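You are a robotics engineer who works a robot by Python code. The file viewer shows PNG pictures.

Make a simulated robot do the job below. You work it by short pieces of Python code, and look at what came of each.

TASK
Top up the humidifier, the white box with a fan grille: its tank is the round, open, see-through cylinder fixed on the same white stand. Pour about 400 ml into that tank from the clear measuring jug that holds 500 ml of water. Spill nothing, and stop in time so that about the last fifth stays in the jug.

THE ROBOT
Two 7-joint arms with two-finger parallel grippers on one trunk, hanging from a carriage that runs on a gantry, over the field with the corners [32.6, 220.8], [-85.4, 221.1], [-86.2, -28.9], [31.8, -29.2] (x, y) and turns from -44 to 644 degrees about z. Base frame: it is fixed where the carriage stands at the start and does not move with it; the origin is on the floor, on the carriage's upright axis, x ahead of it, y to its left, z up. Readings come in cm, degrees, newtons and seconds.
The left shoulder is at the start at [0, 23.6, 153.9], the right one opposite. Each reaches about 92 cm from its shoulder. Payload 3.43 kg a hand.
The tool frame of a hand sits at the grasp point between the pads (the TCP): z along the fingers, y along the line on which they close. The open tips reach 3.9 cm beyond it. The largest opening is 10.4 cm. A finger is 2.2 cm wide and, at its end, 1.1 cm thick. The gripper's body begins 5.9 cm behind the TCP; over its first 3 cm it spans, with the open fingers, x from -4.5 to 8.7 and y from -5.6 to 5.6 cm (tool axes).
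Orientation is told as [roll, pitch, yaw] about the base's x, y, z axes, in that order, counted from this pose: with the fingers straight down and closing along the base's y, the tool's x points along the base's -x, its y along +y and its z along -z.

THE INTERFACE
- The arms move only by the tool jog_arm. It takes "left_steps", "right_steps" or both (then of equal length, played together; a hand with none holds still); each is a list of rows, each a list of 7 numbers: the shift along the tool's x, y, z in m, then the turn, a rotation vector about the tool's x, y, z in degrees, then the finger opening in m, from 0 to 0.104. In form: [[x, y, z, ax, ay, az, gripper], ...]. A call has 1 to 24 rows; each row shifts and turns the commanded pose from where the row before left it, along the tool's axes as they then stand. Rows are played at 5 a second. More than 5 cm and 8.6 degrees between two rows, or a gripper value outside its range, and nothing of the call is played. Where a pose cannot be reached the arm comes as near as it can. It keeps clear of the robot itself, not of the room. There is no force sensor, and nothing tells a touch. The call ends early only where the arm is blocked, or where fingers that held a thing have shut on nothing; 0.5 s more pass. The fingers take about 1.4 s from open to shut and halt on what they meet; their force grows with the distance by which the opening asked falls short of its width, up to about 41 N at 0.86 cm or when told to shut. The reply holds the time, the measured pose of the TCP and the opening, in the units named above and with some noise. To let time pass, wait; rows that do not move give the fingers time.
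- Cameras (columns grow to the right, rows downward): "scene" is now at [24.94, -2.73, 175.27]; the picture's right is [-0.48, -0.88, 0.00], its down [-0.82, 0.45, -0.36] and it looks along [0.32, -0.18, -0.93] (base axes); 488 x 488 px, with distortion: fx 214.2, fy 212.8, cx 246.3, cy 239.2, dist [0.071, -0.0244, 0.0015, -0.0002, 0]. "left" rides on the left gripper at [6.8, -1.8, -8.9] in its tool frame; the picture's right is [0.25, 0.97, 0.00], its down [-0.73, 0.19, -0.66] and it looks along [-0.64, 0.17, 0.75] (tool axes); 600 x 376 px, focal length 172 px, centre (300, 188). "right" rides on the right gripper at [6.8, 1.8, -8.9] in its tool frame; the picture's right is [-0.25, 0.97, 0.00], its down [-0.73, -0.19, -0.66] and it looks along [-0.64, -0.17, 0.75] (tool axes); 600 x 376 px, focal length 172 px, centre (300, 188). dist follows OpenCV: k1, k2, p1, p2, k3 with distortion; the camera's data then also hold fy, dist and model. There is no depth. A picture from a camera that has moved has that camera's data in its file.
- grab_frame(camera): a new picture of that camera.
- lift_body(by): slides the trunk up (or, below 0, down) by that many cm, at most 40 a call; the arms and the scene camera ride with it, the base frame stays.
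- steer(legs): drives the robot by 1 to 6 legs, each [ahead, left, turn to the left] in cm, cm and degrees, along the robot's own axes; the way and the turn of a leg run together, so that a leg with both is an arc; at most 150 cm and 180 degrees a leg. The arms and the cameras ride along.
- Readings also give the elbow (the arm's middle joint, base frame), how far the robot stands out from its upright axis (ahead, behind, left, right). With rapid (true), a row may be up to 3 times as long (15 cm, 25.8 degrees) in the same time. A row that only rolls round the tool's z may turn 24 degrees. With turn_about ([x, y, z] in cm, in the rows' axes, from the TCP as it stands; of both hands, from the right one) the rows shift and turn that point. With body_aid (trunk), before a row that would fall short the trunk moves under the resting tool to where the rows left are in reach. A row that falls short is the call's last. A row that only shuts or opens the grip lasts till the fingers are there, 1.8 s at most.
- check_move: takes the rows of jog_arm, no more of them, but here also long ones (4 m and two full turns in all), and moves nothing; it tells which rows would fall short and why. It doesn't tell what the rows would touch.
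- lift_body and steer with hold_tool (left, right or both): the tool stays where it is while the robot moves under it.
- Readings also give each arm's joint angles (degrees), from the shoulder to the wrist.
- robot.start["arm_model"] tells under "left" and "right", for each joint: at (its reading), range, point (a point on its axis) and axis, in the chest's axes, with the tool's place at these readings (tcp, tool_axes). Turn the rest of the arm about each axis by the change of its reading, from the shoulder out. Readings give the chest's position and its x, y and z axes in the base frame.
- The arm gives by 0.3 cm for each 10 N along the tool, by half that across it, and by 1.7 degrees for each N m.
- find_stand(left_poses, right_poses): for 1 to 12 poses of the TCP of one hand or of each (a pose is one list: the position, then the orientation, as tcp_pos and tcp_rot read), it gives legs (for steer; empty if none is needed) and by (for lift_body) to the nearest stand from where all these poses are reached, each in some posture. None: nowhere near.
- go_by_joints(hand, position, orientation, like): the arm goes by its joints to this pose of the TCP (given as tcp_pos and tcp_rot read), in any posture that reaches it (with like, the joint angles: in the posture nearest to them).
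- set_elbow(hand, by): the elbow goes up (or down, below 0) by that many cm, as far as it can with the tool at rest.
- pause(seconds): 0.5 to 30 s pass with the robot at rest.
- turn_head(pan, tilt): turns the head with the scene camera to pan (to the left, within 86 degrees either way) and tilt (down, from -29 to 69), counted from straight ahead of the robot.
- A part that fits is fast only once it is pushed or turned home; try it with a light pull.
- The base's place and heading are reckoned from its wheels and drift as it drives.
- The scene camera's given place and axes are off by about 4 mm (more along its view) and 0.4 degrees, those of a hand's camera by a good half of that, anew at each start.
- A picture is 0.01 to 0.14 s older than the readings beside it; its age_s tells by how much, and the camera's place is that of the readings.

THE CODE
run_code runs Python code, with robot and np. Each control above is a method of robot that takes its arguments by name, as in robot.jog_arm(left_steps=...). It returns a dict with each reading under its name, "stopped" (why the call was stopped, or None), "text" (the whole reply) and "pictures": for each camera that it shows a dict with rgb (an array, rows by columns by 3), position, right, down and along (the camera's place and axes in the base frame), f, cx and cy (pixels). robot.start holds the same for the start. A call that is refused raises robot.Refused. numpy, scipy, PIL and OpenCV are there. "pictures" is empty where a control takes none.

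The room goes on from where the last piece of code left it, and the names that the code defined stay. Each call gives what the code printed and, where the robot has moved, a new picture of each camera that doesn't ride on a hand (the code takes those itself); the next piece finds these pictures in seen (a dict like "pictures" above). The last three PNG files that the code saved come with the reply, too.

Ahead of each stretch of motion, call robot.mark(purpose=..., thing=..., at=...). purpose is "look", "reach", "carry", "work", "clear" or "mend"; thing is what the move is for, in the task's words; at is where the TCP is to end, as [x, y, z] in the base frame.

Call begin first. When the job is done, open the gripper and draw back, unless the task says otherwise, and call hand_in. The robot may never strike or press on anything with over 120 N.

Request:
begin()

```text
The code runs in /workdir/runs/start0.
t: 0.0
left_tcp_pos: [39.81, 34.35, 116.06]
left_tcp_rot: [0.0, 0.0, 0.1]
left_finger_gap: 10.4
left_joint angles: [15.4, -25.4, 57.0, 79.5, 122.7, 144.4, 107.3]
left_elbow: [4.76, 24.77, 127.71]
right_tcp_pos: [23.95, -32.47, 119.4]
right_tcp_rot: [0.1, 0.0, 0.0]
right_finger_gap: 10.39
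right_joint angles: [20.3, -50.8, 47.2, 120.4, 110.4, 159.0, 90.1]
right_elbow: [-9.32, -20.21, 127.54]
trunk travel left (down, up): [-55.2, 8.8]
robot x, y, heading: [-0.1, 0.0, 0.1]
stands out: [45.6, 20.4, 41.1, 39.0]
chest position: [-0.01, -0.03, 153.91]
chest axes: [[1.0, 0.0, 0.0], [0.0, 1.0, 0.0], [0.0, 0.0, 1.0]]
head pan, tilt: [-28.9, 68.8]
at 0 s; pictures: scene
```

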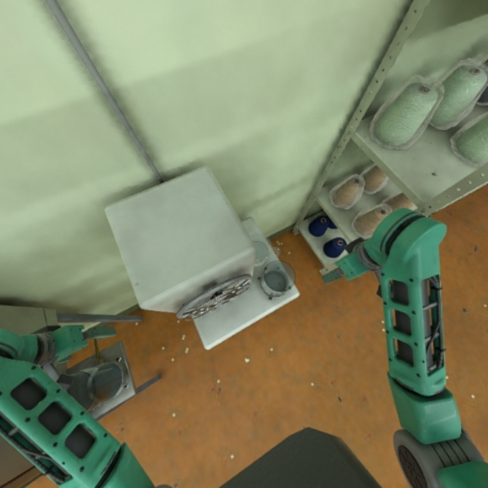

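```python
from PIL import Image
import cv2, json
print(robot.start.keys())
print(robot.start['text'])
print(robot.start['arm_model'])
p=robot.start['pictures']['scene']
print({k:v for k,v in p.items() if k!='rgb'})
def save(p,name,scale=2,box=None):
    im=Image.fromarray(np.asarray(p['rgb']).astype(np.uint8))
    if box: im=im.crop(box)
    im=im.resize((int(im.width*scale),int(im.height*scale)),Image.BICUBIC)
    im.save(name)
save(p,'s0.png',2.5)
l=robot.grab_frame(camera='left'); r=robot.grab_frame(camera='right')
print(l['text'])
save(l['pictures']['left'],'l0.png',2);save(r['pictures']['right'],'r0.png',2)
```

```text
dict_keys(['stopped', 'text', 't', 'left_tcp_pos', 'left_tcp_rot', 'left_finger_gap', 'left_joint angles', 'left_elbow', 'right_tcp_pos', 'right_tcp_rot', 'right_finger_gap', 'right_joint angles', 'right_elbow', 'trunk travel left (down, up)', 'robot x, y, heading', 'stands out', 'chest position', 'chest axes', 'head pan, tilt', 'pictures', 'arm_model'])
t: 0.0
left_tcp_pos: [39.81, 34.35, 116.06]
left_tcp_rot: [0.0, 0.0, 0.1]
left_finger_gap: 10.4
left_joint angles: [15.4, -25.4, 57.0, 79.5, 122.7, 144.4, 107.3]
left_elbow: [4.76, 24.77, 127.71]
right_tcp_pos: [23.95, -32.47, 119.4]
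right_tcp_rot: [0.1, 0.0, 0.0]
right_finger_gap: 10.39
right_joint angles: [20.3, -50.8, 47.2, 120.4, 110.4, 159.0, 90.1]
right_elbow: [-9.32, -20.21, 127.54]
trunk travel left (down, up): [-55.2, 8.8]
robot x, y, heading: [-0.1, 0.0, 0.1]
stands out: [45.6, 20.4, 41.1, 39.0]
chest position: [-0.01, -0.03, 153.91]
chest axes: [[1.0, 0.0, 0.0], [0.0, 1.0, 0.0], [0.0, 0.0, 1.0]]
head pan, tilt: [-28.9, 68.8]
{'left': {'at': [15.37, -25.38, 56.96, 79.51, 122.68, 144.42, 107.31], 'range': [[-107.0, 107.0], [-66.0, 124.0], [-26.0, 95.0], [2.0, 147.0], [-164.0, 164.0], [-164.0, 164.0], [-172.0, 172.0]], 'point': [[0.0, 23.59, 10.28], [0.0, 23.59, 0.0], [-6.68, 21.75, -14.61], [4.56, 24.84, -26.42], [16.71, 28.18, -25.59], [39.75, 34.51, -16.38], [39.75, 34.51, -23.38]], 'axis': [[0.0, 0.0, 1.0], [0.265, -0.9643, 0.0], [0.265, -0.9643, 0.0], [0.265, -0.9643, 0.0], [-0.8997, -0.2473, -0.3596], [-0.8267, 0.2577, 0.5002], [0.0, 0.0, 1.0]], 'slides': [False, False, False, False, False, False, False], 'tcp': [39.75, 34.51, -37.83], 'tool_axes': [[-1.0, 0.0, 0.0], [0.0, 1.0, 0.0], [0.0, 0.0, -1.0]]}, 'right': {'at': [20.27, -50.82, 47.2, 120.36, 110.38, 158.97, 90.11], 'range': [[-107.0, 107.0], [-66.0, 124.0], [-26.0, 95.0], [2.0, 147.0], [-164.0, 164.0], [-164.0, 164.0], [-172.0, 172.0]], 'point': [[0.0, -23.59, 10.28], [0.0, -23.59, 0.0], [-11.76, -19.25, -10.21], [-9.2, -20.19, -26.59], [2.48, -24.51, -24.52], [23.93, -32.43, -12.99], [23.93, -32.43, -19.99]], 'axis': [[0.0, 0.0, -1.0], [-0.3465, -0.9381, 0.0], [-0.3465, -0.9381, 0.0], [-0.3465, -0.9381, 0.0], [0.8377, -0.3094, 0.45], [0.8661, 0.0016, -0.4998], [0.0004, 0.0002, -1.0]], 'slides': [False, False, False, False, False, False, False], 'tcp': [23.94, -32.43, -34.44], 'tool_axes': [[-1.0, 0.0003, -0.0004], [0.0003, 1.0,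 0.0002], [0.0004, 0.0002, -1.0]]}}
{'position': array([ 24.94,  -2.73, 175.27]), 'right': array([-0.4836, -0.8753,  0.    ]), 'down': array([-0.8158,  0.4508, -0.3624]), 'along': array([ 0.3172, -0.1752, -0.932 ]), 'f': 214.2, 'cx': 246.3, 'cy': 239.2, 'fy': 212.8, 'dist': array([ 0.071 , -0.0244,  0.0015, -0.0002,  0.    ]), 'model': 'radial', 'age_s': 0.052}
taken
at 0 s; pictures: s0.png, l0.png, r0.png
```

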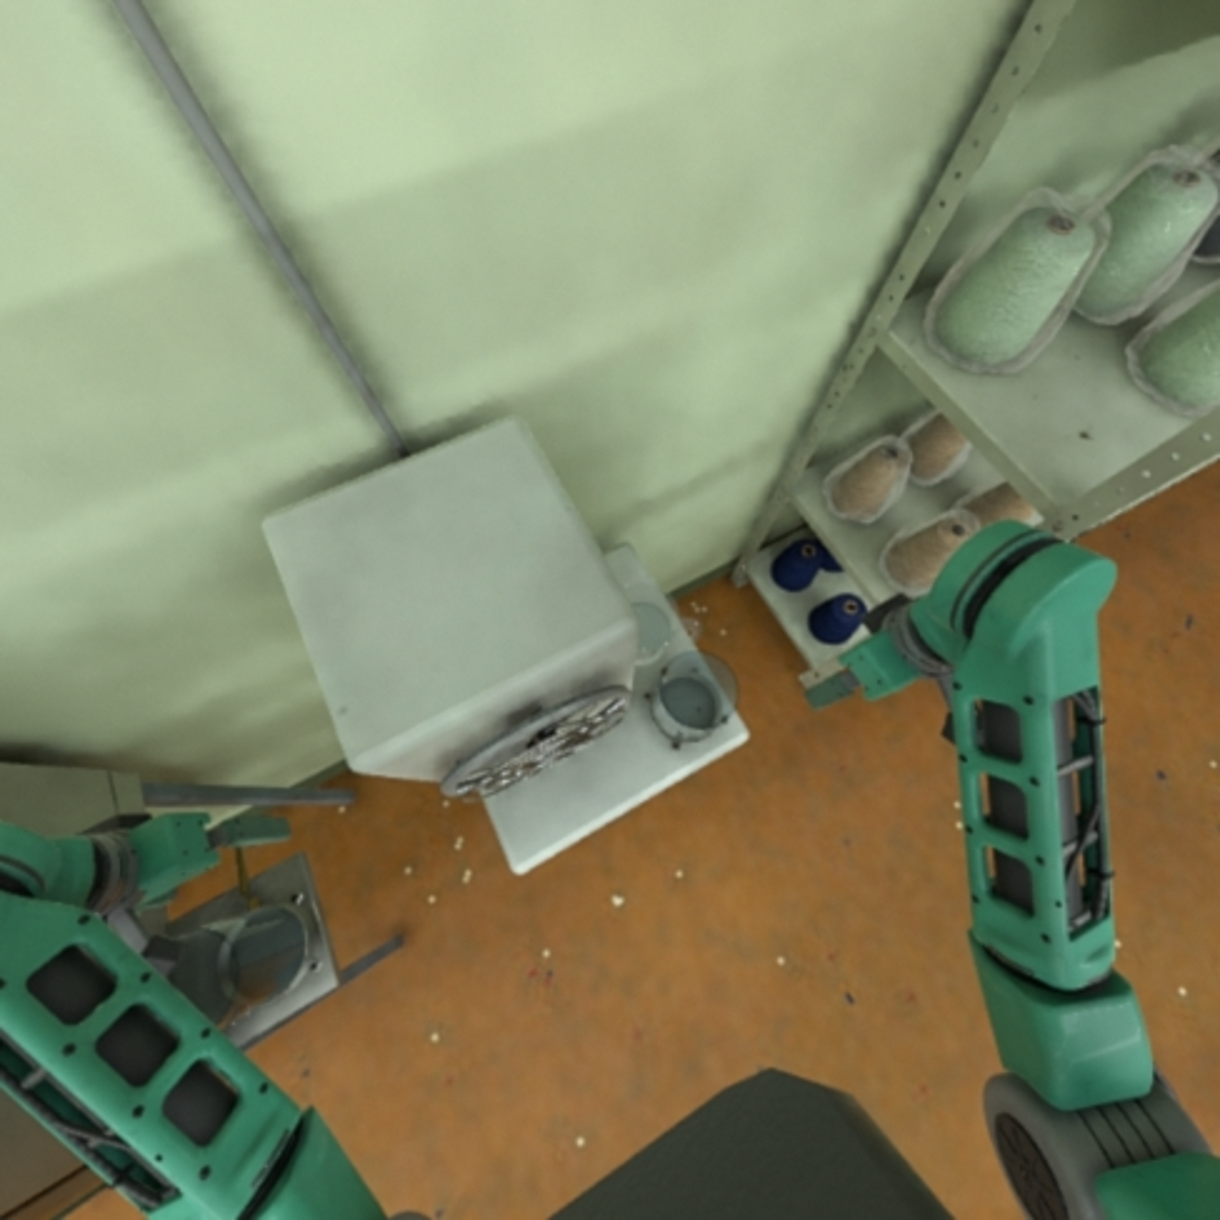

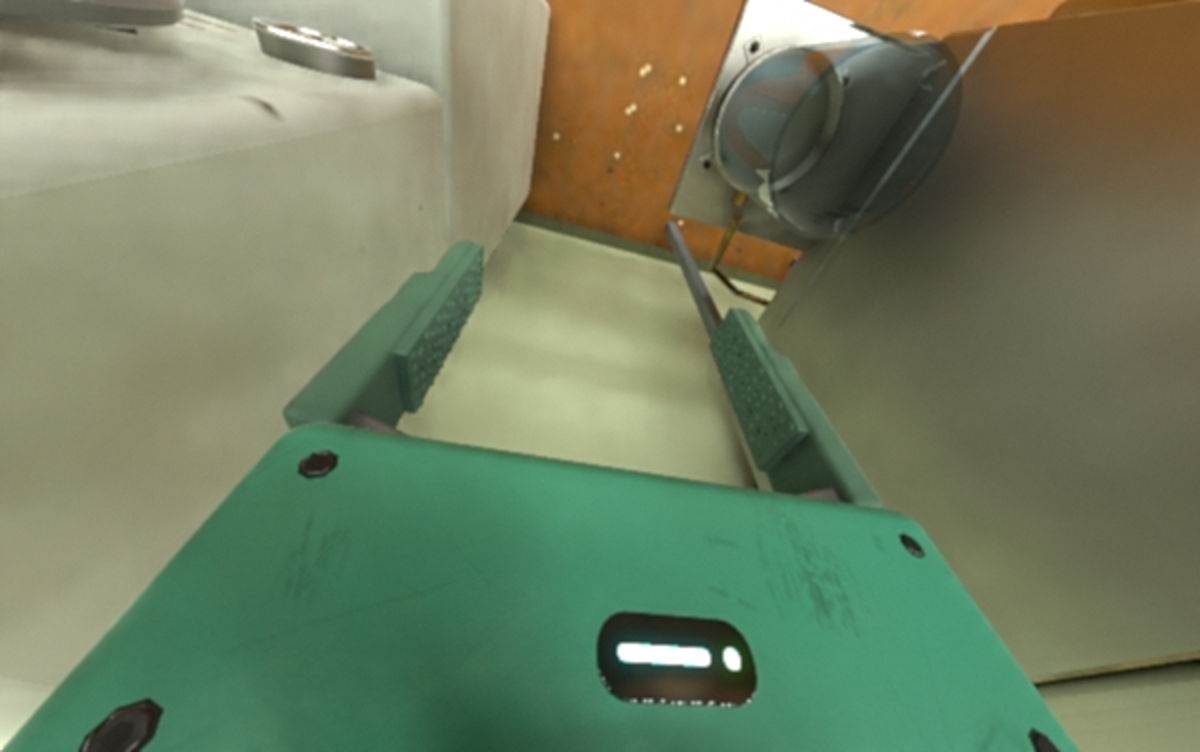

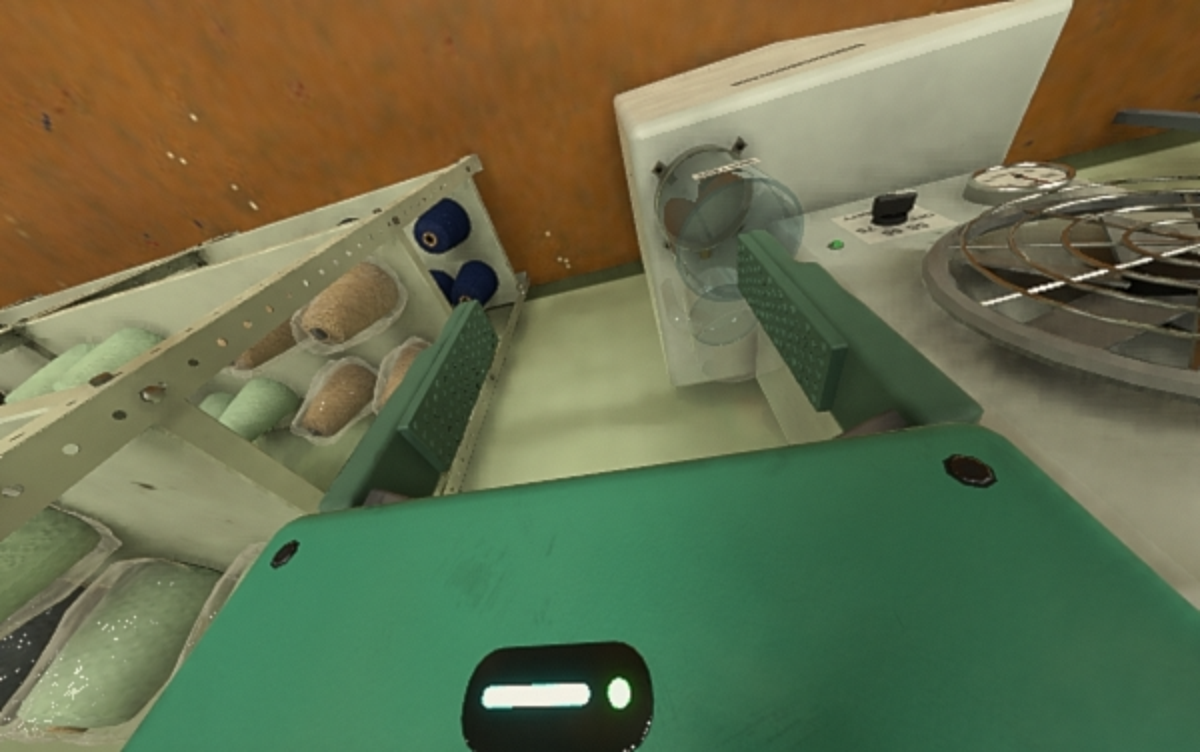

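```python
save(p,'s0z.png',10,(220,200,320,320))
rp=r['pictures']['right']
save(rp,'r0z.png',7,(290,40,440,210))
print({k:v for k,v in rp.items() if k!='rgb'})
```

```text
{'position': array([ 17.12, -30.69, 128.33]), 'right': array([2.545e-01, 9.671e-01, 6.000e-04]), 'down': array([ 0.7287, -0.1922,  0.6573]), 'along': array([ 0.6357, -0.1668, -0.7536]), 'f': 172.0, 'cx': 300.0, 'cy': 188.0, 'age_s': 0.036}
at 0 s; pictures: s0z.png, r0z.png
```

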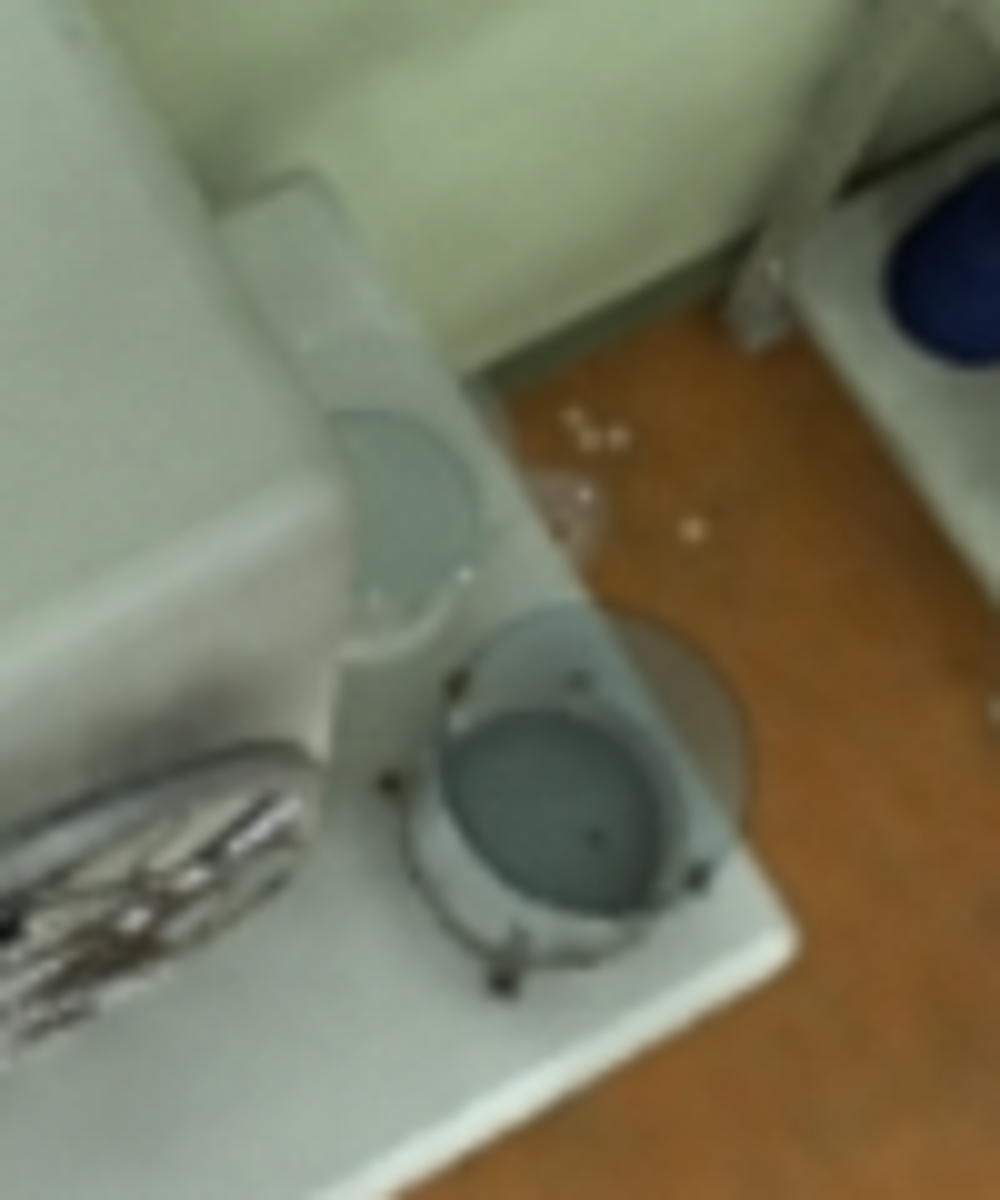

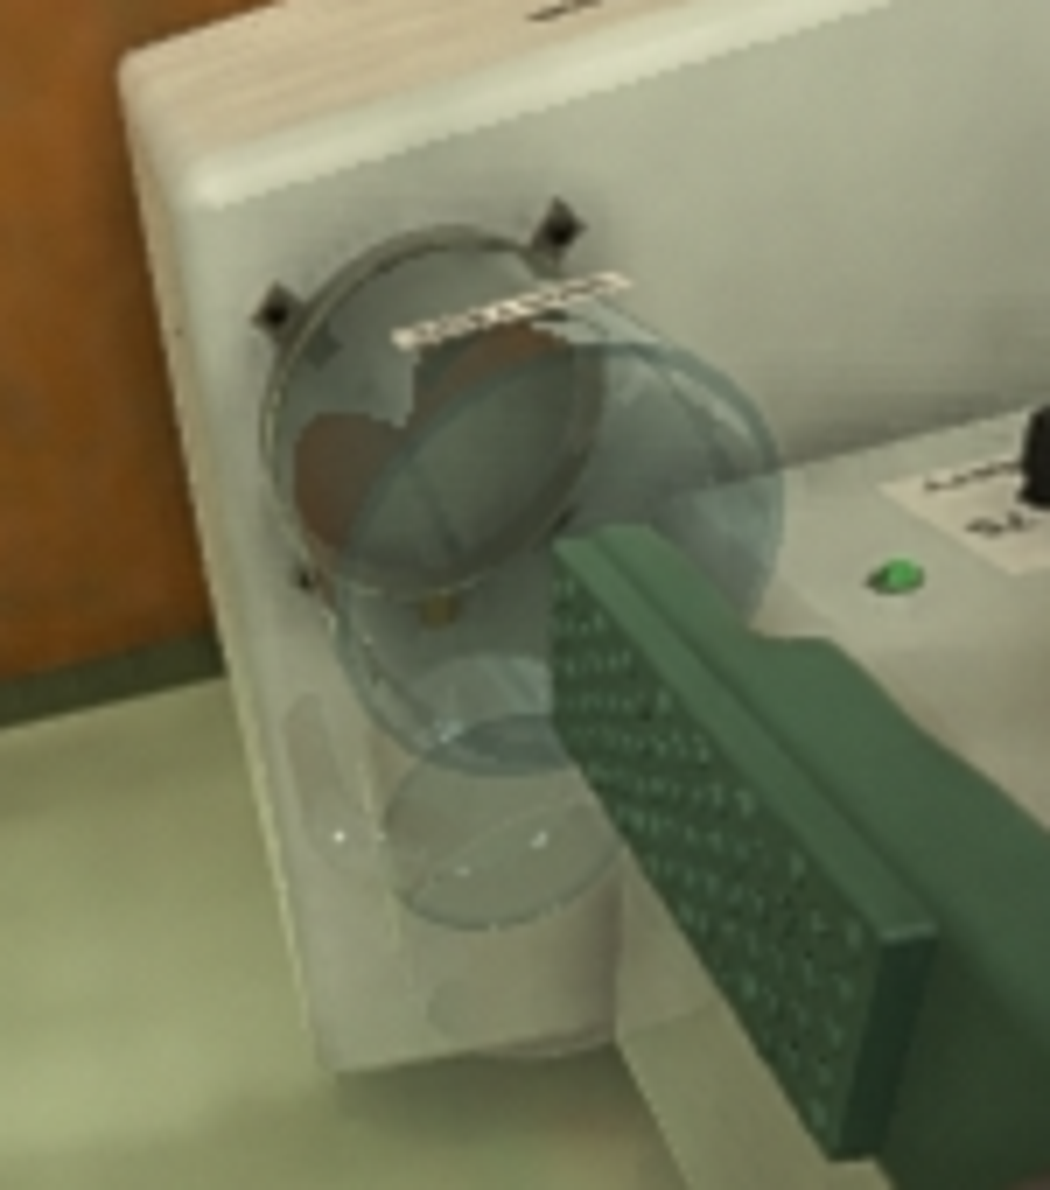

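```python
from scipy.spatial.transform import Rotation as Rot
np.set_printoptions(precision=2,suppress=True,linewidth=150)
def KD(p):
    K=np.array([[p['f'],0,p['cx']],[0,p.get('fy',p['f']),p['cy']],[0,0,1.]])
    D=np.array(p.get('dist',np.zeros(5)),float)
    return K,D
def RC(p):
    M=np.array([p['right'],p['down'],p['along']],float).T
    u,s,vt=np.linalg.svd(M); return u@vt
def ray(p,uv):
    K,D=KD(p)
    n=cv2.undistortPoints(np.array([[uv]],float),K,D)[0,0]
    d=RC(p)@np.array([n[0],n[1],1.]); return np.array(p['position'],float),d/np.linalg.norm(d)
def proj(p,P):
    K,D=KD(p); P=np.atleast_2d(np.array(P,float))
    Q=(P-p['position'])@RC(p)
    uv=cv2.projectPoints(Q,np.zeros(3),np.zeros(3),K,D)[0][:,0]
    uv[Q[:,2]<0.3]=np.nan
    return uv
def tri(*obs):
    A=np.zeros((3,3));b=np.zeros(3);rs=[]
    for p,uv in obs:
        o,d=ray(p,uv);M=np.eye(3)-np.outer(d,d);A+=M;b+=M@o;rs.append((o,M))
    X=np.linalg.solve(A,b)
    return X,[round(float(np.linalg.norm(M@(X-o))),2) for o,M in rs]
def onz(p,uv,z):
    o,d=ray(p,uv);return o+d*(z-o[2])/d[2]
def onx(p,uv,x):
    o,d=ray(p,uv);return o+d*(x-o[0])/d[0]
def ony(p,uv,y):
    o,d=ray(p,uv);return o+d*(y-o[1])/d[1]
S0=p;R0=rp;L0=l['pictures']['left']
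sz=lambda x,y:(220+x/10-.5,200+y/10-.5)
rz=lambda x,y:(290+x/7-.5,40+y/7-.5)
print('stand front right',tri((S0,sz(795,935)),(R0,rz(190,190))))
print('stand back right',tri((S0,sz(310,175)),(R0,rz(330,1070))))
print('bolt FR',tri((S0,sz(698,878)),(R0,rz(277,315))))
print('bolt FL',tri((S0,sz(503,982)),(R0,rz(560,232))))
print('bolt BR',tri((S0,sz(578,680)),(R0,rz(305,580))))
print('stand FL',tri((S0,(520/2.5,872/2.5)),(R0,(1070/2,3/2))))
print('blue cone',tri((S0,(850/2.5,607/2.5)),(R0,(430/2,239/2))))
print('speck',tri((S0,sz(693,528)),(R0,(548/2,233/2))))
print('shelf foot back',tri((S0,(740/2.5,580/2.5)),(R0,(524/2,280/2))))
print('shelf foot front',tri((S0,(803/2.5,678/2.5)),(R0,(478/2,162/2))))
```

```text
stand front right (array([ 23.77, -28.43,  78.9 ]), [0.76, 0.76])
stand back right (array([ 68.19, -28.75,  75.82]), [0.67, 0.67])
bolt FR (array([ 28.01, -26.11,  78.84]), [0.59, 0.59])
bolt FL (array([ 28.18, -16.28,  78.75]), [0.72, 0.72])
bolt BR (array([ 38.29, -26.4 ,  77.51]), [0.68, 0.68])
stand FL (array([23.86, 15.06, 79.07]), [0.25, 0.25])
blue cone (array([ 40.19, -90.65,  22.73]), [0.78, 0.78])
speck (array([ 55.99, -61.66,  -3.38]), [1.45, 1.45])
shelf foot back (array([ 68.08, -75.4 ,   2.84]), [0.99, 0.99])
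shelf foot front (array([ 28.58, -74.3 ,   1.3 ]), [1.65, 1.65])
at 0 s; pictures: none, as the robot has not moved
```

```python
s=lambda x,y:(x/2.5-.5,y/2.5-.5)
h=lambda x,y:(x/2-.5,y/2-.5)
print('box bottom back right',onz(R0,rz(615,1040),78.5))
print('box bottom front right',onz(R0,rz(665,492),78.5))
print('box bottom front',onz(R0,h(960,175),78.5))
for z in (120,125,130,135,140):
    print(z,[onz(S0,s(*uv),z) for uv in [(265,522),(517,417),(636,622),(352,770)]])
for z in (88,92,95,98):
    pts=np.array([onz(R0,rz(*uv),z) for uv in [(335,600),(400,440),(600,342),(730,380),(785,490),(520,775),(400,735)]])
    pts2=np.array([onz(S0,sz(*uv),z) for uv in [(440,760),(480,640),(570,600),(700,650),(752,760),(720,860),(610,915),(490,860)]])
    def fit(pts):
        A=np.c_[2*pts[:,:2],np.ones(len(pts))];b=(pts[:,:2]**2).sum(1);c=np.linalg.lstsq(A,b,rcond=None)[0];return c[:2],np.sqrt(c[2]+c[0]**2+c[1]**2)
    print(z,fit(pts),fit(pts2))
for z in (82,85,88,91):
    pts=np.array([onz(R0,rz(*uv),z) for uv in [(385,840),(420,900),(490,928),(570,905),(618,850),(530,715),(430,755)]])
    pts2=np.array([onz(S0,sz(*uv),z) for uv in [(335,415),(400,415),(460,460),(480,520),(450,590),(380,630)]])
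    print('jug water',z,fit(pts),fit(pts2))
print('handle glint',tri((S0,sz(585,495)),(R0,rz(340,836))))
print('spout?',tri((S0,sz(305,340)),(R0,rz(560,1055))))
```

```text
box bottom back right [ 66.78 -12.95  78.5 ]
box bottom front right [ 37.46 -11.95  78.5 ]
box bottom front [37.83 11.1  78.5 ]
120 [array([ 71.58,  17.45, 120.  ]), array([ 71.66, -14.1 , 120.  ]), array([ 40.41, -13.64, 120.  ]), array([ 40.56,  17.88, 120.  ])]
125 [array([ 67.36,  15.62, 125.  ]), array([ 67.43, -13.07, 125.  ]), array([ 39.01, -12.65, 125.  ]), array([ 39.15,  16.01, 125.  ])]
130 [array([ 63.14,  13.8 , 130.  ]), array([ 63.21, -12.04, 130.  ]), array([ 37.61, -11.66, 130.  ]), array([ 37.74,  14.15, 130.  ])]
135 [array([ 58.92,  11.97, 135.  ]), array([ 58.98, -11.01, 135.  ]), array([ 36.21, -10.68, 135.  ]), array([ 36.32,  12.28, 135.  ])]
140 [array([ 54.7 ,  10.15, 140.  ]), array([ 54.75,  -9.99, 140.  ]), array([ 34.81,  -9.69, 140.  ]), array([ 34.91,  10.42, 140.  ])]
88 (array([ 35.57, -18.98]), np.float64(7.150443615985499)) (array([ 34.47, -23.27]), np.float64(6.40791957555002))
92 (array([ 33.74, -20.15]), np.float64(6.441250100886581)) (array([ 34.04, -22.33]), np.float64(6.114214083373841))
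95 (array([ 32.37, -21.02]), np.float64(5.909354964562149)) (array([ 33.71, -21.62]), np.float64(5.893934964241893))
98 (array([ 30.99, -21.89]), np.float64(5.377459828237915)) (array([ 33.38, -20.91]), np.float64(5.673655845109847))
jug water 82 (array([ 49.07, -19.05]), np.float64(5.402851626348571)) (array([ 49.36, -21.23]), np.float64(5.268379828860552))
jug water 85 (array([ 47.  , -19.81]), np.float64(5.053001531830156)) (array([ 48.57, -20.63]), np.float64(5.098924060804584))
jug water 88 (array([ 44.93, -20.56]), np.float64(4.703151437311762)) (array([ 47.79, -20.04]), np.float64(4.929468292748799))
jug water 91 (array([ 42.86, -21.31]), np.float64(4.353301342792683)) (array([ 47.  , -19.44]), np.float64(4.760012524692447))
handle glint (array([ 43.15, -27.67,  89.8 ]), [0.79, 0.79])
spout? (array([ 54.23, -20.38,  92.08]), [0.75, 0.75])
at 0 s; pictures: none, as the robot has not moved
```

```python
def grab(cam,n=8):
    ps=[robot.grab_frame(camera=cam)['pictures'][cam] for i in range(n)]
    q=dict(ps[-1]); q['rgb']=np.mean([np.asarray(x['rgb'],float) for x in ps],0)
    for k in ('position','right','down','along'): q[k]=np.mean([x[k] for x in ps],0)
    return q
def enh(p,name,scale,box,lo=1,hi=99,curves=None,gray=False):
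    a=np.asarray(p['rgb'],np.float32)[box[1]:box[3],box[0]:box[2]]
    l_=np.percentile(a,lo,axis=(0,1));h_=np.percentile(a,hi,axis=(0,1))
    a=np.clip((a-l_)/(h_-l_),0,1).astype(np.float32)
    a=cv2.resize(a,None,fx=scale,fy=scale,interpolation=cv2.INTER_CUBIC)
    a=np.ascontiguousarray((np.clip(a,0,1)*255).astype(np.uint8))
    for c,col in (curves or []):
        uv=(proj(p,c)+.5-np.array(box[:2]))*scale
        for q in uv:
            if np.all(np.isfinite(q)) and np.all(np.abs(q)<1e4): cv2.circle(a,(int(round(q[0])),int(round(q[1]))),1,col,-1)
    Image.fromarray(a).save(name)
S0=grab('scene');R0=grab('right');L0=grab('left',3)
enh(S0,'a.png',14,(235,215,305,285),3,97)
enh(R0,'b.png',12,(320,120,400,205),15,99)
print('other vessel',tri((S0,s(298,898)),(L0,h(706,163))),tri((S0,s(315,966)),(L0,h(755,46))))
print('leg foot',tri((S0,s(352,797)),(L0,h(670,225))))
```

```text
other vessel (array([37.8 , 46.47, 78.31]), [0.37, 0.37]) (array([27.83, 45.78, 80.65]), [0.42, 0.42])
leg foot (array([ 68.51,  68.93, -10.63]), [1.02, 1.02])
at 0 s; pictures: a.png, b.png
```

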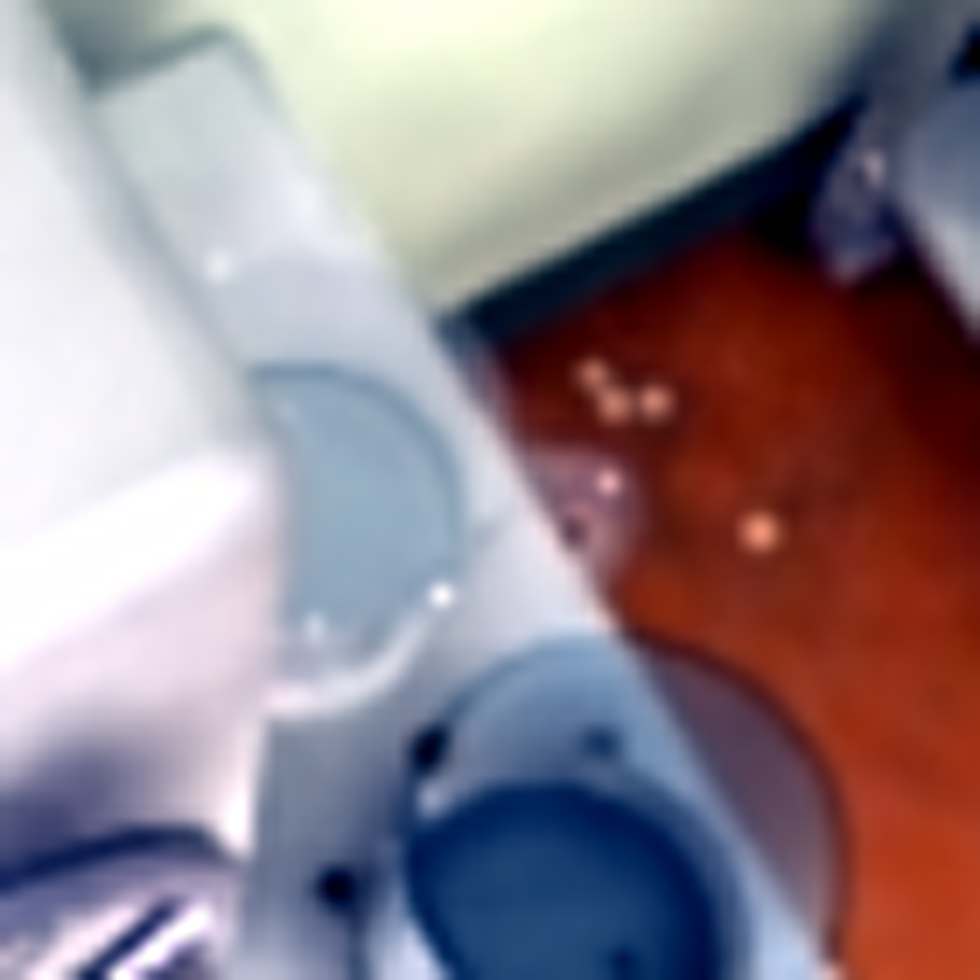

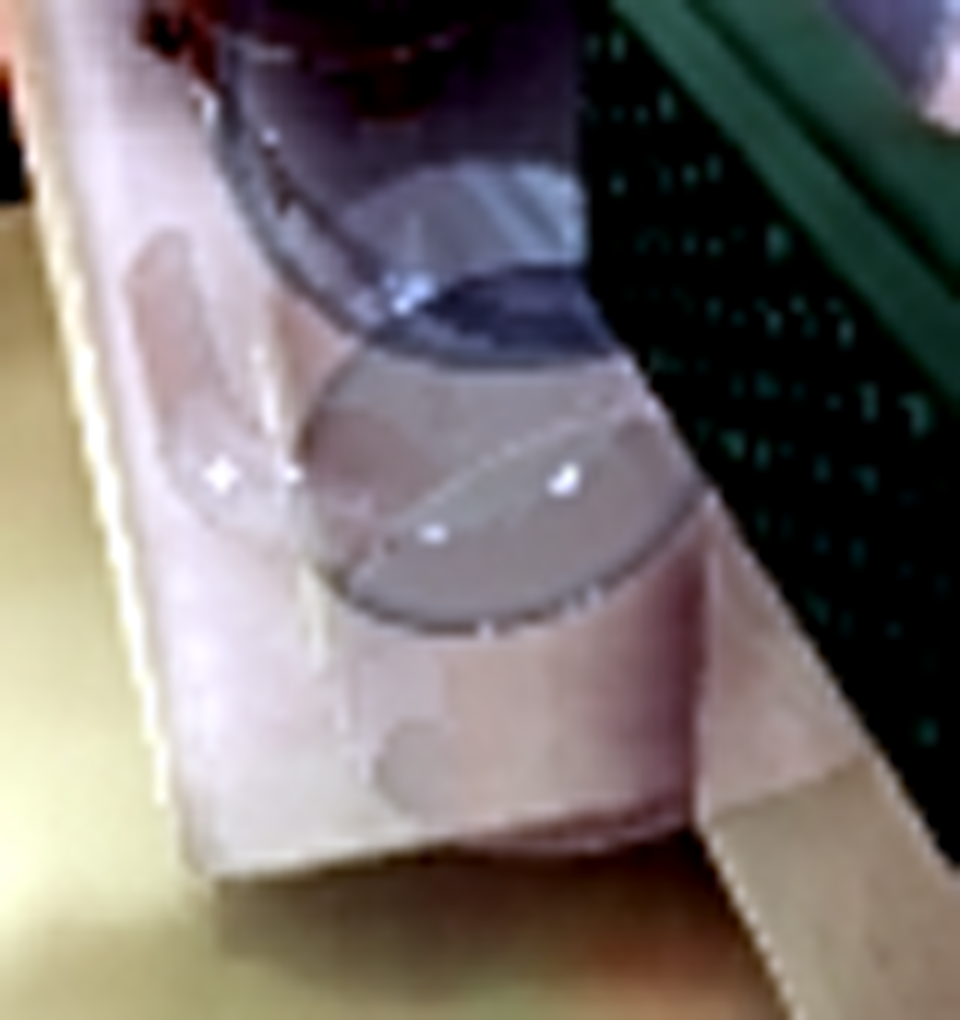

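```python
from scipy.optimize import least_squares
AM=robot.start['arm_model']
R_DOWN=np.diag([-1.,1,-1])
def rpy2R(r): return Rot.from_euler('xyz',r,degrees=True).as_matrix()@R_DOWN
def R2rpy(R): return Rot.from_matrix(R@R_DOWN.T).as_euler('xyz',degrees=True)
def Rz(a): return Rot.from_euler('z',a,degrees=True).as_matrix()
def fk(q,side='right'):
    m=AM[side];R=np.eye(3);t=np.zeros(3);pts=[]
    for i in range(7):
        a=np.array(m['axis'][i]);a=a/np.linalg.norm(a);pt=np.array(m['point'][i])
        pts.append(R@pt+t)
        Ri=Rot.from_rotvec(a*np.radians(q[i]-m['at'][i])).as_matrix()
        t=t+R@(pt-Ri@pt);R=R@Ri
    return R@np.array(m['tcp'])+t,R@np.array(m['tool_axes']).T,np.array(pts)
def toolR(head,pitch):
    # fingers along heading, 'pitch' deg below horizontal, camera (tool +x) on top
    z=np.array([np.cos(np.radians(pitch)),0,-np.sin(np.radians(pitch))]);x=np.array([np.sin(np.radians(pitch)),0,np.cos(np.radians(pitch))])
    return Rz(head)@np.array([x,np.cross(z,x),z]).T
def ik(P,R,base,q0,side='right',w=0.01):
    B=Rz(base[3]);Pl=B.T@(np.array(P)-np.array(base[:3]));Rl=B.T@R
    rg=np.array(AM[side]['range'])
    def f(q):
        p_,R_,_=fk(q,side)
        return np.r_[p_-Pl,np.degrees(Rot.from_matrix(R_@Rl.T).as_rotvec())*.4,w*(q-q0)]
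    o=least_squares(f,np.clip(q0,rg[:,0]+.1,rg[:,1]-.1),bounds=(rg[:,0],rg[:,1]))
    return o.x,np.linalg.norm(o.fun[:6])
q0=np.array(robot.start['right_joint angles'])
rng=np.random.default_rng(0)
rg=np.array(AM['right']['range'])
for base in [(0,0,130,0),(-10,-28,132,20),(0,-28,132,35)]:
    print(base)
    sols=[]
    for k in range(10):
        qs=q0.copy()
        if k: qs[4:]=rng.uniform(-150,150,3)
        q,e=ik([43,-27.7,87],toolR(53,15),base,qs)
        if e<.2 and not any(np.abs(q-s_)[4:].max()<25 for s_ in sols): sols.append(q)
    for q in sols:
        print(' grasp',q)
        for th in (0,20,40,60,80):
            d=Rz(60)[:,0];c,sn=np.cos(np.radians(th)),np.sin(np.radians(th))
            P=np.array([33,-21.3,max(99,112-th*.25)])+d*(-14*c-5*sn)+np.array([0,0,14*sn-5*c])
            q,e=ik(P,toolR(60,15+th),base,q);print('    ',th,q,round(e,2))
```

```text
(0, 0, 130, 0)
 grasp [  33.98  -27.96   41.42   69.5  -136.45  102.6  -128.02]
     0 [  59.33  -15.91    2.85  130.24 -164.    164.   -140.71] 2.45
     20 [  56.86  -14.65   -3.6   141.09 -164.    151.06 -130.79] 7.59
     40 [  50.97  -66.     60.8   115.87 -164.    125.01 -130.95] 11.98
     60 [  46.12  -66.     44.22  133.55 -164.    110.23 -127.02] 17.48
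     80 [  42.87  -66.     31.    147.   -164.     98.55 -128.58] 24.01
 grasp [  33.99  -31.8    50.14   62.76  107.24 -101.97  113.78]
     0 [  59.29  -66.     82.33   84.43  153.05 -164.    167.95] 1.66
     20 [  55.26  -66.     81.74   95.    134.92 -164.    168.3 ] 2.3
     40 [  44.6   -66.     80.55  104.67  114.75 -164.    170.89] 1.99
     60 [  27.54  -66.     81.99  109.08   89.67 -160.98  172.  ] 3.09
     80 [   8.36  -66.     92.91   99.53   63.88 -158.43  172.  ] 6.7
(-10, -28, 132, 20)
 grasp [  9.59 -37.41  48.14  67.31  93.56 -48.11 101.23]
     0 [ 23.87 -66.    34.21 131.75  92.23 -80.47 130.43] 0.04
     20 [ 17.67 -66.    42.8  134.67  73.15 -93.98 154.83] 0.02
     40 [   7.32  -66.     58.96  125.07   61.96 -109.21  172.  ] 1.9
     60 [   0.89  -66.     79.41  104.64   55.82 -118.29  172.  ] 7.86
     80 [  -7.51  -66.     95.     88.92   45.28 -123.89  172.  ] 13.69
 grasp [   9.54  -40.8    55.83   61.15 -109.26   47.7  -106.68]
     0 [  23.84  -66.     34.24  131.74 -133.65   80.47  -95.4 ] 0.04
     20 [  17.62  -66.     42.78  134.69 -163.25   93.93  -81.5 ] 0.02
     40 [  17.17  -66.     45.92  129.99 -164.     95.62  -82.64] 7.63
     60 [  13.57  -66.     58.81  116.91 -164.     98.06  -79.67] 15.76
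     80 [   6.24  -66.     95.     77.9  -164.    104.9   -71.92] 23.5
(0, -28, 132, 35)
 grasp [  24.16  -54.88   25.54  103.07 -106.54   46.85 -109.74]
     0 [  82.46  -66.      5.6   147.   -164.    150.51 -158.6 ] 5.48
     20 [  60.81  -66.     20.04  147.   -164.    130.03 -124.45] 8.26
     40 [  36.84  -66.     22.99  147.   -164.    107.42  -94.19] 11.0
     60 [  26.06  -66.     23.22  147.   -164.     99.93  -80.68] 16.43
     80 [  18.49  -66.     27.18  147.   -164.    101.59  -68.4 ] 23.78
 grasp [ 24.72 -56.66  29.   100.86  98.66 -47.74  94.02]
     0 [  84.88  -66.      5.51  147.    145.34 -156.6   150.42] 5.44
     20 [  68.48  -66.     22.11  147.    122.29 -147.48  160.42] 7.98
     40 [  29.72  -66.     33.82  147.     78.07 -123.96  172.  ] 7.62
     60 [  18.82  -66.     35.32  147.     63.7  -121.36  172.  ] 10.07
     80 [  11.48  -66.     39.57  147.     55.01 -124.66  172.  ] 16.78
at 0 s; pictures: none, as the robot has not moved
```

```python
import time
def ik2(P,R,base,q,side='right',it=60,center=True):
    B=Rz(base[3]);Pl=B.T@(np.array(P)-np.array(base[:3]));Rl=B.T@R
    m=AM[side];rg=np.array(m['range']);mid=rg.mean(1);half=(rg[:,1]-rg[:,0])/2
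    A=np.array(m['axis']);A=A/np.linalg.norm(A,axis=1)[:,None];PT=np.array(m['point']);q=np.array(q,float)
    for k in range(it):
        Rr=np.eye(3);t=np.zeros(3);ax=[];pt=[]
        for i in range(7):
            ax.append(Rr@A[i]);pt.append(Rr@PT[i]+t)
            Ri=cv2.Rodrigues(A[i]*np.radians(q[i]-m['at'][i]))[0];t=t+Rr@(PT[i]-Ri@PT[i]);Rr=Rr@Ri
        p_=Rr@np.array(m['tcp'])+t;R_=Rr@np.array(m['tool_axes']).T
        ax=np.array(ax);pt=np.array(pt)
        J=np.r_[np.cross(ax,p_-pt).T,20*ax.T]
        e=np.r_[Pl-p_,20*cv2.Rodrigues(Rl@R_.T)[0][:,0]]
        Ji=J.T@np.linalg.inv(J@J.T+.05*np.eye(6));dq=Ji@e
        u=(q-mid)/half
        if center: dq+=(np.eye(7)-Ji@J)@(-.15*u**3)
        n=np.abs(dq).max()
        if n>.3:dq*=.3/n
        q=np.clip(q+np.degrees(dq),rg[:,0],rg[:,1])
        if n<2e-3:break
    return q,np.linalg.norm(e)
def poses(hd=53,pit=8):
    out=[(np.array([43,-27.7,89]),toolR(53,pit)),(np.array([43,-27.7,107]),toolR(53,pit))]
    for th,zz in ((25,107),(50,101),(65,99),(80,98)):
        d=Rz(hd)[:,0];c,sn=np.cos(np.radians(th)),np.sin(np.radians(th))
        out.append((np.array([33,-21.3,zz])+d*(-1-14.5*c-3*sn)+np.array([0,0,14.5*sn-3*c]),toolR(hd,pit+th)))
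    return out
res=[];t0=time.time()
for bx in (-30,-22,-15,-8):
  for by in (-28,-15):
    for hd in (-15,0,15,30):
      for cz in (115,125,135,145):
        for br in (1,-1):
            q=np.array([10,-30,45,65,100*br,-50*br,100*br]);Q=[];E=0
            for P,R in poses():
                q,e=ik2(P,R,(bx,by,cz,hd),q,it=30);Q.append(q);E=max(E,e)
                if E>.5:break
            if E>.5: continue
            Q=np.array(Q);mg=np.minimum(Q-rg[:,0],rg[:,1]-Q).min();res.append((round(mg,1),round(np.abs(Q[:,5]).min()),bx,by,hd,cz,br,Q))
res.sort(key=lambda x:-x[0])
for x in res[:25]:print(x[:7])
print(res[0][7]);print(time.time()-t0)
for x in [x for x in res if x[6]==-1][:3]: print(x[:7]);print(x[7])
```

```text
Traceback (most recent call last):
  File "code7", line 44, in <module>
    print(res[0][7]);print(time.time()-t0)
          ~~~^^^
IndexError: list index out of range
at 0 s; pictures: none, as the robot has not moved
```

```python
m=AM['right'];A=np.array(m['axis']);A/=np.linalg.norm(A,axis=1)[:,None];PT=np.array(m['point']);at=np.array(m['at'])
for base in [(-25,-28,130,0),(-25,-28,140,30),(-15,0,140,0)]:
  for br in (1,-1):
    q=np.array([10,-30,45,65,100*br,-50*br,100*br]);print(base,br)
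    for P,R in poses():
        q,e=ik(P,R,base,q);q2,e2=ik2(P,R,base,q);print('  ',q,round(e,2),q2,round(e2,2))
```

```text
(-25, -28, 130, 0) 1
   [ -7.17  24.3   18.5   31.31 108.32 -52.87  89.56] 0.06 [ -7.15  27.54   8.63  39.7  106.66 -52.86  91.96] 0.0
   [ -7.13   9.52  44.04  45.88  85.91 -57.13 125.18] 0.04 [ -7.15   8.62  46.75  43.45  86.24 -56.85 124.4 ] 0.0
   [ -5.42 -31.22  67.26  85.94  67.56 -94.47 168.72] 0.03 [ -5.45 -31.71  67.99  85.53  67.45 -94.3  168.59] 0.0
   [ -12.29  -27.15   95.     48.32   56.23 -105.38  172.  ] 3.19 [ -14.33  -22.95   93.98   47.95   56.7  -113.51  172.  ] 4.24
   [ -16.69    9.93   95.      2.     50.79 -112.33  172.  ] 6.12 [ -19.65   -0.92   95.     17.61   52.92 -123.77  172.  ] 7.49
   [ -21.21   11.5    94.54    2.     42.31 -114.89  172.  ] 8.57 [ -25.18   30.49   81.55    2.     49.09 -134.32  172.  ] 11.65
(-25, -28, 130, 0) -1
   [  -7.18   24.33   18.31   31.57  -99.68   52.85 -118.23] 0.06 [  -7.16   27.94    7.46   40.66 -101.46   52.84 -115.66] 0.0
   [  -7.15    9.82   43.09   46.79 -124.81   57.23  -84.98] 0.04 [  -7.16    9.69   43.31   46.72 -124.91   57.19  -84.86] 0.0
   [  -5.34  -48.57   93.83   67.94 -164.     85.73  -70.5 ] 0.13 [  -5.37  -30.61   66.23   86.81 -164.     94.99  -68.01] 2.81
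   [  -6.01  -35.1    95.     49.55 -164.     91.9   -73.99] 9.24 [  -9.81  -21.09   86.23   61.46 -164.    126.46  -78.81] 19.77
   [  -8.09  -15.86   95.     25.99 -164.     95.26  -74.03] 14.64 [  -4.78   15.32   25.12  105.93 -164.    164.   -123.11] 37.0
   [ -11.09    2.52   95.      2.   -164.     94.73  -71.35] 19.31 [  -8.33   22.14   20.94  108.25 -164.    164.   -141.01] 46.53
(-25, -28, 140, 30) 1
   [ 25.03   1.43  23.87  40.63 116.02 -56.67  79.98] 0.04 [ 25.04   5.26  13.22  49.2  114.45 -56.38  82.15] 0.0
   [ 25.06 -19.09  48.1   62.95  92.95 -57.19 114.85] 0.04 [ 25.05 -19.14  48.13  63.04  92.8  -57.17 115.02] 0.0
   [ 29.04 -61.27  58.5  107.84  68.55 -81.84 148.82] 0.03 [ 29.01 -47.8   39.77 118.24  68.98 -86.47 154.44] 0.0
   [ 16.27 -66.    91.91  81.5   50.18 -98.31 172.  ] 0.27 [  15.92  -51.64   73.65   92.14   53.58 -107.15  172.  ] 2.49
   [  12.94  -55.6    95.     68.46   47.43 -105.78  172.  ] 4.8 [   8.71  -46.96   95.     63.04   49.6  -119.51  172.  ] 6.67
   [   8.69  -35.75   95.     47.92   44.   -114.59  172.  ] 9.11 [   4.28  -29.02   95.     30.32   52.74 -132.73  172.  ] 15.55
(-25, -28, 140, 30) -1
   [  25.01    1.54   23.44   41.07  -94.26   56.61 -130.02] 0.05 [  25.03    6.22   10.76   51.08  -95.85   56.3  -127.35] 0.0
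   [  25.05  -18.71   47.21   63.69 -117.76   57.24  -95.36] 0.04 [  25.03  -17.89   45.22   65.37 -118.31   57.33  -94.65] 0.0
   [  29.    -60.22   57.09  108.62 -158.59   82.18  -77.83] 0.03 [  28.97  -44.44   34.79  120.99 -162.05   87.49  -75.49] 0.0
   [  25.24  -66.     85.45   80.88 -164.     86.23  -77.86] 7.44 [  19.81  -53.14   74.24   96.25 -164.    113.13  -74.31] 16.37
   [  22.21  -66.     95.     68.39 -164.     84.82  -75.38] 12.85 [  28.85  -14.43   26.33  126.66 -164.    164.   -122.05] 36.05
   [  19.36  -55.59   95.     57.82 -164.     87.6   -71.79] 18.77 [  23.94   -3.34   14.3   135.07 -164.    164.   -139.13] 45.33
(-15, 0, 140, 0) 1
   [ 24.95  24.62   9.76  25.8  115.4  -89.85  87.69] 0.12 [ 24.98  27.39   2.45  31.24 115.33 -90.18  88.73] 0.0
   [ 24.99   0.24  33.41  58.26 109.57 -93.77 121.71] 0.03 [ 24.99  -4.09  44.97  48.56 109.84 -93.26 119.03] 0.0
   [  41.13  -32.77   53.28   89.71  107.49 -131.27  152.95] 0.03 [  41.14  -41.19   67.49   80.18  104.67 -128.12  147.61] 0.0
   [  26.69  -30.52   58.67   90.52   87.35 -139.92  168.06] 0.01 [  26.67  -42.46   77.63   77.98   80.48 -131.43  158.98] 0.0
   [  15.47  -36.83   81.04   72.01   70.79 -140.11  172.  ] 0.04 [  15.44  -39.93   86.32   68.13   68.41 -137.1   169.37] 0.0
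   [   5.43  -35.02   95.     51.68   54.44 -137.6   172.  ] 1.86 [   4.65  -33.62   95.     46.71   57.99 -142.69  172.  ] 4.11
(-15, 0, 140, 0) -1
   [  24.93   24.71    8.75   27.11 -117.69   89.8  -144.9 ] 0.13 [  24.97   28.27   -0.19   33.45 -118.07   90.19 -144.11] 0.0
   [  24.98    1.29   30.79   60.34 -126.8    93.88 -114.04] 0.03 [  24.97    3.2    26.04   64.06 -127.06   93.99 -113.18] 0.0
   [  41.15  -52.72   86.45   66.62 -164.    122.39 -125.72] 0.23 [  41.21  -31.94   51.85   90.74 -164.    131.81 -122.73] 2.24
   [  31.97  -66.     95.     68.83 -164.    101.38 -113.28] 7.57 [  37.42  -24.89   47.16  102.9  -164.    164.   -145.72] 25.48
   [  26.79  -66.     95.     68.41 -164.     94.27 -108.17] 12.95 [  32.47   -6.37   10.99  134.1  -164.    164.   -159.67] 34.83
   [  21.81  -66.     95.     67.84 -164.     88.18 -104.  ] 18.67 [  26.52   -6.28    9.1   144.46 -164.    164.   -172.  ] 45.33
at 0 s; pictures: none, as the robot has not moved
```

```python
def rod(a,th):
    th=np.asarray(th,float);K=np.array([[0,-a[2],a[1]],[a[2],0,-a[0]],[-a[1],a[0],0]])
    return np.eye(3)+np.sin(th)[...,None,None]*K+(1-np.cos(th))[...,None,None]*(K@K)
TA=np.array(m['tool_axes']).T;W0=PT[5];SH=PT[1];LW=np.linalg.norm(np.array(m['tcp'])-W0)
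e_r=(W0-SH)*[1,1,0];e_r/=np.linalg.norm(e_r);h0=np.arctan2(e_r[1],e_r[0])
cpl=lambda v:(v@e_r)+1j*v[2]
l1,l2,l3=cpl(PT[2]-PT[1]),cpl(PT[3]-PT[2]),cpl(W0-PT[3])
wrap=lambda a:(a+180)%360-180
def aik(Pl,Rl,br):
    # all postures (over joint 2) for a pose in chest axes
    W=Pl-Rl[:,2]*LW-SH;hh=np.arctan2(W[1],W[0]);w=np.hypot(W[0],W[1])+1j*W[2]
    d2=np.radians(np.arange(-66,100,2.)-at[1]);rem=w-l1*np.exp(1j*d2);D=np.abs(rem)
    c=(abs(l2)**2+D**2-abs(l3)**2)/(2*abs(l2)*D);ok=np.abs(c)<1
    if not ok.any():return None
    d2,rem,c=d2[ok],rem[ok],c[ok]
    a2=np.angle(rem)-np.arccos(c);a3=np.angle(rem-abs(l2)*np.exp(1j*a2))
    d3=a2-np.angle(l2)-d2;dt=a3-np.angle(l3);d4=dt-d2-d3
    R4=rod([0,0,1],hh-h0)@rod(A[1],dt)
    Rw=np.swapaxes(R4,1,2)@Rl@TA.T
    v=Rw@A[6];a5,a6,a7=A[4],A[5],A[6]
    k0=(a5@a6)*(a6@a7);kc=a5@a7-k0;ks=a5@np.cross(a6,a7)
    cc=(v@a5-k0)/np.hypot(kc,ks);ok=np.abs(cc)<1
    d6=np.arctan2(ks,kc)+br*np.arccos(np.clip(cc,-1,1))
    R6=rod(a6,d6);u=R6@a7
    up=u-np.outer(u@a5,a5);vp=v-np.outer(v@a5,a5)
    d5=np.arctan2(np.cross(up,vp)@a5,(up*vp).sum(1))
    R7=np.swapaxes(rod(a5,d5)@R6,1,2)@Rw
    x=np.cross(a7,[0,1,0]);x/=np.linalg.norm(x);y=R7@x
    d7=np.arctan2(np.cross(x,y)@a7,y@x)
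    Q=wrap(at+np.degrees(np.c_[np.full(len(d2),-(hh-h0)),d2,d3,d4,d5,d6,d7]))[ok]
    return Q if len(Q) else None
def best(Pl,Rl,br):
    Q=aik(Pl,Rl,br)
    if Q is None:return -99,None
    mg=np.minimum(Q-rg[:,0],rg[:,1]-Q).min(1);i=mg.argmax();return mg[i],Q[i]
P_,R_,_=fk(q0);print(best(P_,R_,1),fk(best(P_,R_,1)[1])[0],P_)
FL=np.diag([-1.,-1,1])
res=[];t0=time.time()
for flip in (0,1):
 for hd in (53,75,95):
  PS=poses(hd)
  for sx in (-25,-15,-5,5):
   for sy in (-52,-42,-32,-23):
    for cz in (125,133,141,149):
     for br in (1,-1):
        o=[best(P-np.array([sx,sy+23.59,cz]),R@FL if flip else R,br) for P,R in PS]
        mg=min(x[0] for x in o)
        if mg>0:res.append((round(float(mg),1),flip,br,hd,sx,sy,cz,np.array([x[1] for x in o])))
res.sort(key=lambda x:-x[0])
for flip in (0,1):
  for br in (1,-1):
    rr=[x for x in res if x[1]==flip and x[2]==br]
    for x in rr[:10]:print(x[:7])
    if rr:print(rr[0][7])
print(time.time()-t0)
```

```text
(np.float64(10.0), array([ 20.31, -56.  ,  53.87, 116.91, 115.68, 153.03,  95.37])) [ 23.96 -32.44 -34.41] [ 23.95 -32.43 -34.41]
(7.2, 0, 1, 53, -15, -42, 141)
(6.2, 0, 1, 75, -15, -52, 141)
(5.8, 0, 1, 75, -5, -52, 141)
(5.2, 0, 1, 75, -25, -52, 133)
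(5.0, 0, 1, 53, -15, -32, 141)
(4.7, 0, 1, 53, -15, -52, 141)
(4.3, 0, 1, 53, -25, -42, 133)
(4.1, 0, 1, 53, -5, -42, 141)
(3.7, 0, 1, 53, -5, -52, 141)
(3.6, 0, 1, 53, -25, -32, 133)
[[   3.37   12.     10.19   42.22 -100.32   66.03 -133.5 ]
 [   3.37  -14.     44.83   59.75 -118.17   66.68 -102.24]
 [  12.08  -58.     61.76  100.35 -156.76   93.08  -91.93]
 [  -2.64    2.    -11.7   137.47  156.57  132.07  -87.36]
 [ -11.56  -26.     59.44   87.83  139.08  138.23  -89.17]
 [ -18.89  -20.     79.81   54.79  120.55  148.6   -94.29]]
(16.9, 0, -1, 95, -5, -42, 149)
(12.3, 0, -1, 95, -15, -42, 141)
(12.0, 0, -1, 53, -25, -52, 133)
(11.7, 0, -1, 75, -5, -32, 149)
(11.5, 0, -1, 75, -5, -23, 149)
(10.8, 0, -1, 75, -15, -23, 141)
(10.2, 0, -1, 53, -25, -42, 133)
(10.0, 0, -1, 95, 5, -42, 149)
(9.6, 0, -1, 53, -5, -52, 141)
(9.5, 0, -1, 95, -5, -52, 149)
[[   4.32    2.     10.32   40.27  123.64  -69.79   70.2 ]
 [   4.32  -20.     20.11   83.9   102.57  -66.74  106.27]
 [  17.08  -30.     69.24   52.26  109.81 -140.62  133.26]
 [   4.55  -34.     65.68   70.92   82.57 -134.02  138.4 ]
 [  -6.72  -36.     69.12   73.16   66.5  -132.83  145.39]
 [ -19.28  -36.     76.04   66.67   52.32 -134.9   155.14]]
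(7.2, 1, 1, 53, -15, -42, 141)
(6.2, 1, 1, 75, -15, -52, 141)
(5.8, 1, 1, 75, -5, -52, 141)
(5.2, 1, 1, 75, -25, -52, 133)
(5.0, 1, 1, 53, -15, -32, 141)
(4.7, 1, 1, 53, -15, -52, 141)
(4.3, 1, 1, 53, -25, -42, 133)
(4.1, 1, 1, 53, -5, -42, 141)
(3.7, 1, 1, 53, -5, -52, 141)
(3.6, 1, 1, 53, -25, -32, 133)
[[   3.37   12.     10.19   42.22 -100.32   66.03   46.5 ]
 [   3.37  -14.     44.83   59.75 -118.17   66.68   77.76]
 [  12.08  -58.     61.76  100.35 -156.76   93.08   88.07]
 [  -2.64    2.    -11.7   137.47  156.57  132.07   92.64]
 [ -11.56  -26.     59.44   87.83  139.08  138.23   90.83]
 [ -18.89  -20.     79.81   54.79  120.55  148.6    85.71]]
(27.4, 1, -1, 75, -5, -52, 149)
(27.1, 1, -1, 95, -5, -52, 149)
(25.0, 1, -1, 75, -5, -42, 149)
(24.5, 1, -1, 95, 5, -52, 149)
(23.4, 1, -1, 95, -5, -42, 149)
(22.1, 1, -1, 75, -5, -32, 149)
(22.0, 1, -1, 53, -5, -32, 149)
(21.0, 1, -1, 95, -15, -52, 141)
(20.0, 1, -1, 75, -15, -52, 141)
(19.9, 1, -1, 53, -15, -52, 141)
[[ -11.77    4.      9.16   39.15  132.63  -55.54 -120.31]
 [ -11.77  -20.     22.58   81.15   97.45  -47.63  -77.91]
 [   3.04  -32.     19.88  112.96   87.97 -104.04  -41.74]
 [ -13.33  -28.     27.86  110.86   65.92 -114.85  -17.53]
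 [ -24.1   -28.     45.43   95.09   58.17 -126.52   -2.19]
 [ -33.3   -26.     66.92   67.72   52.89 -136.61   10.22]]
0.8651282787322998
at 0 s; pictures: none, as the robot has not moved
```

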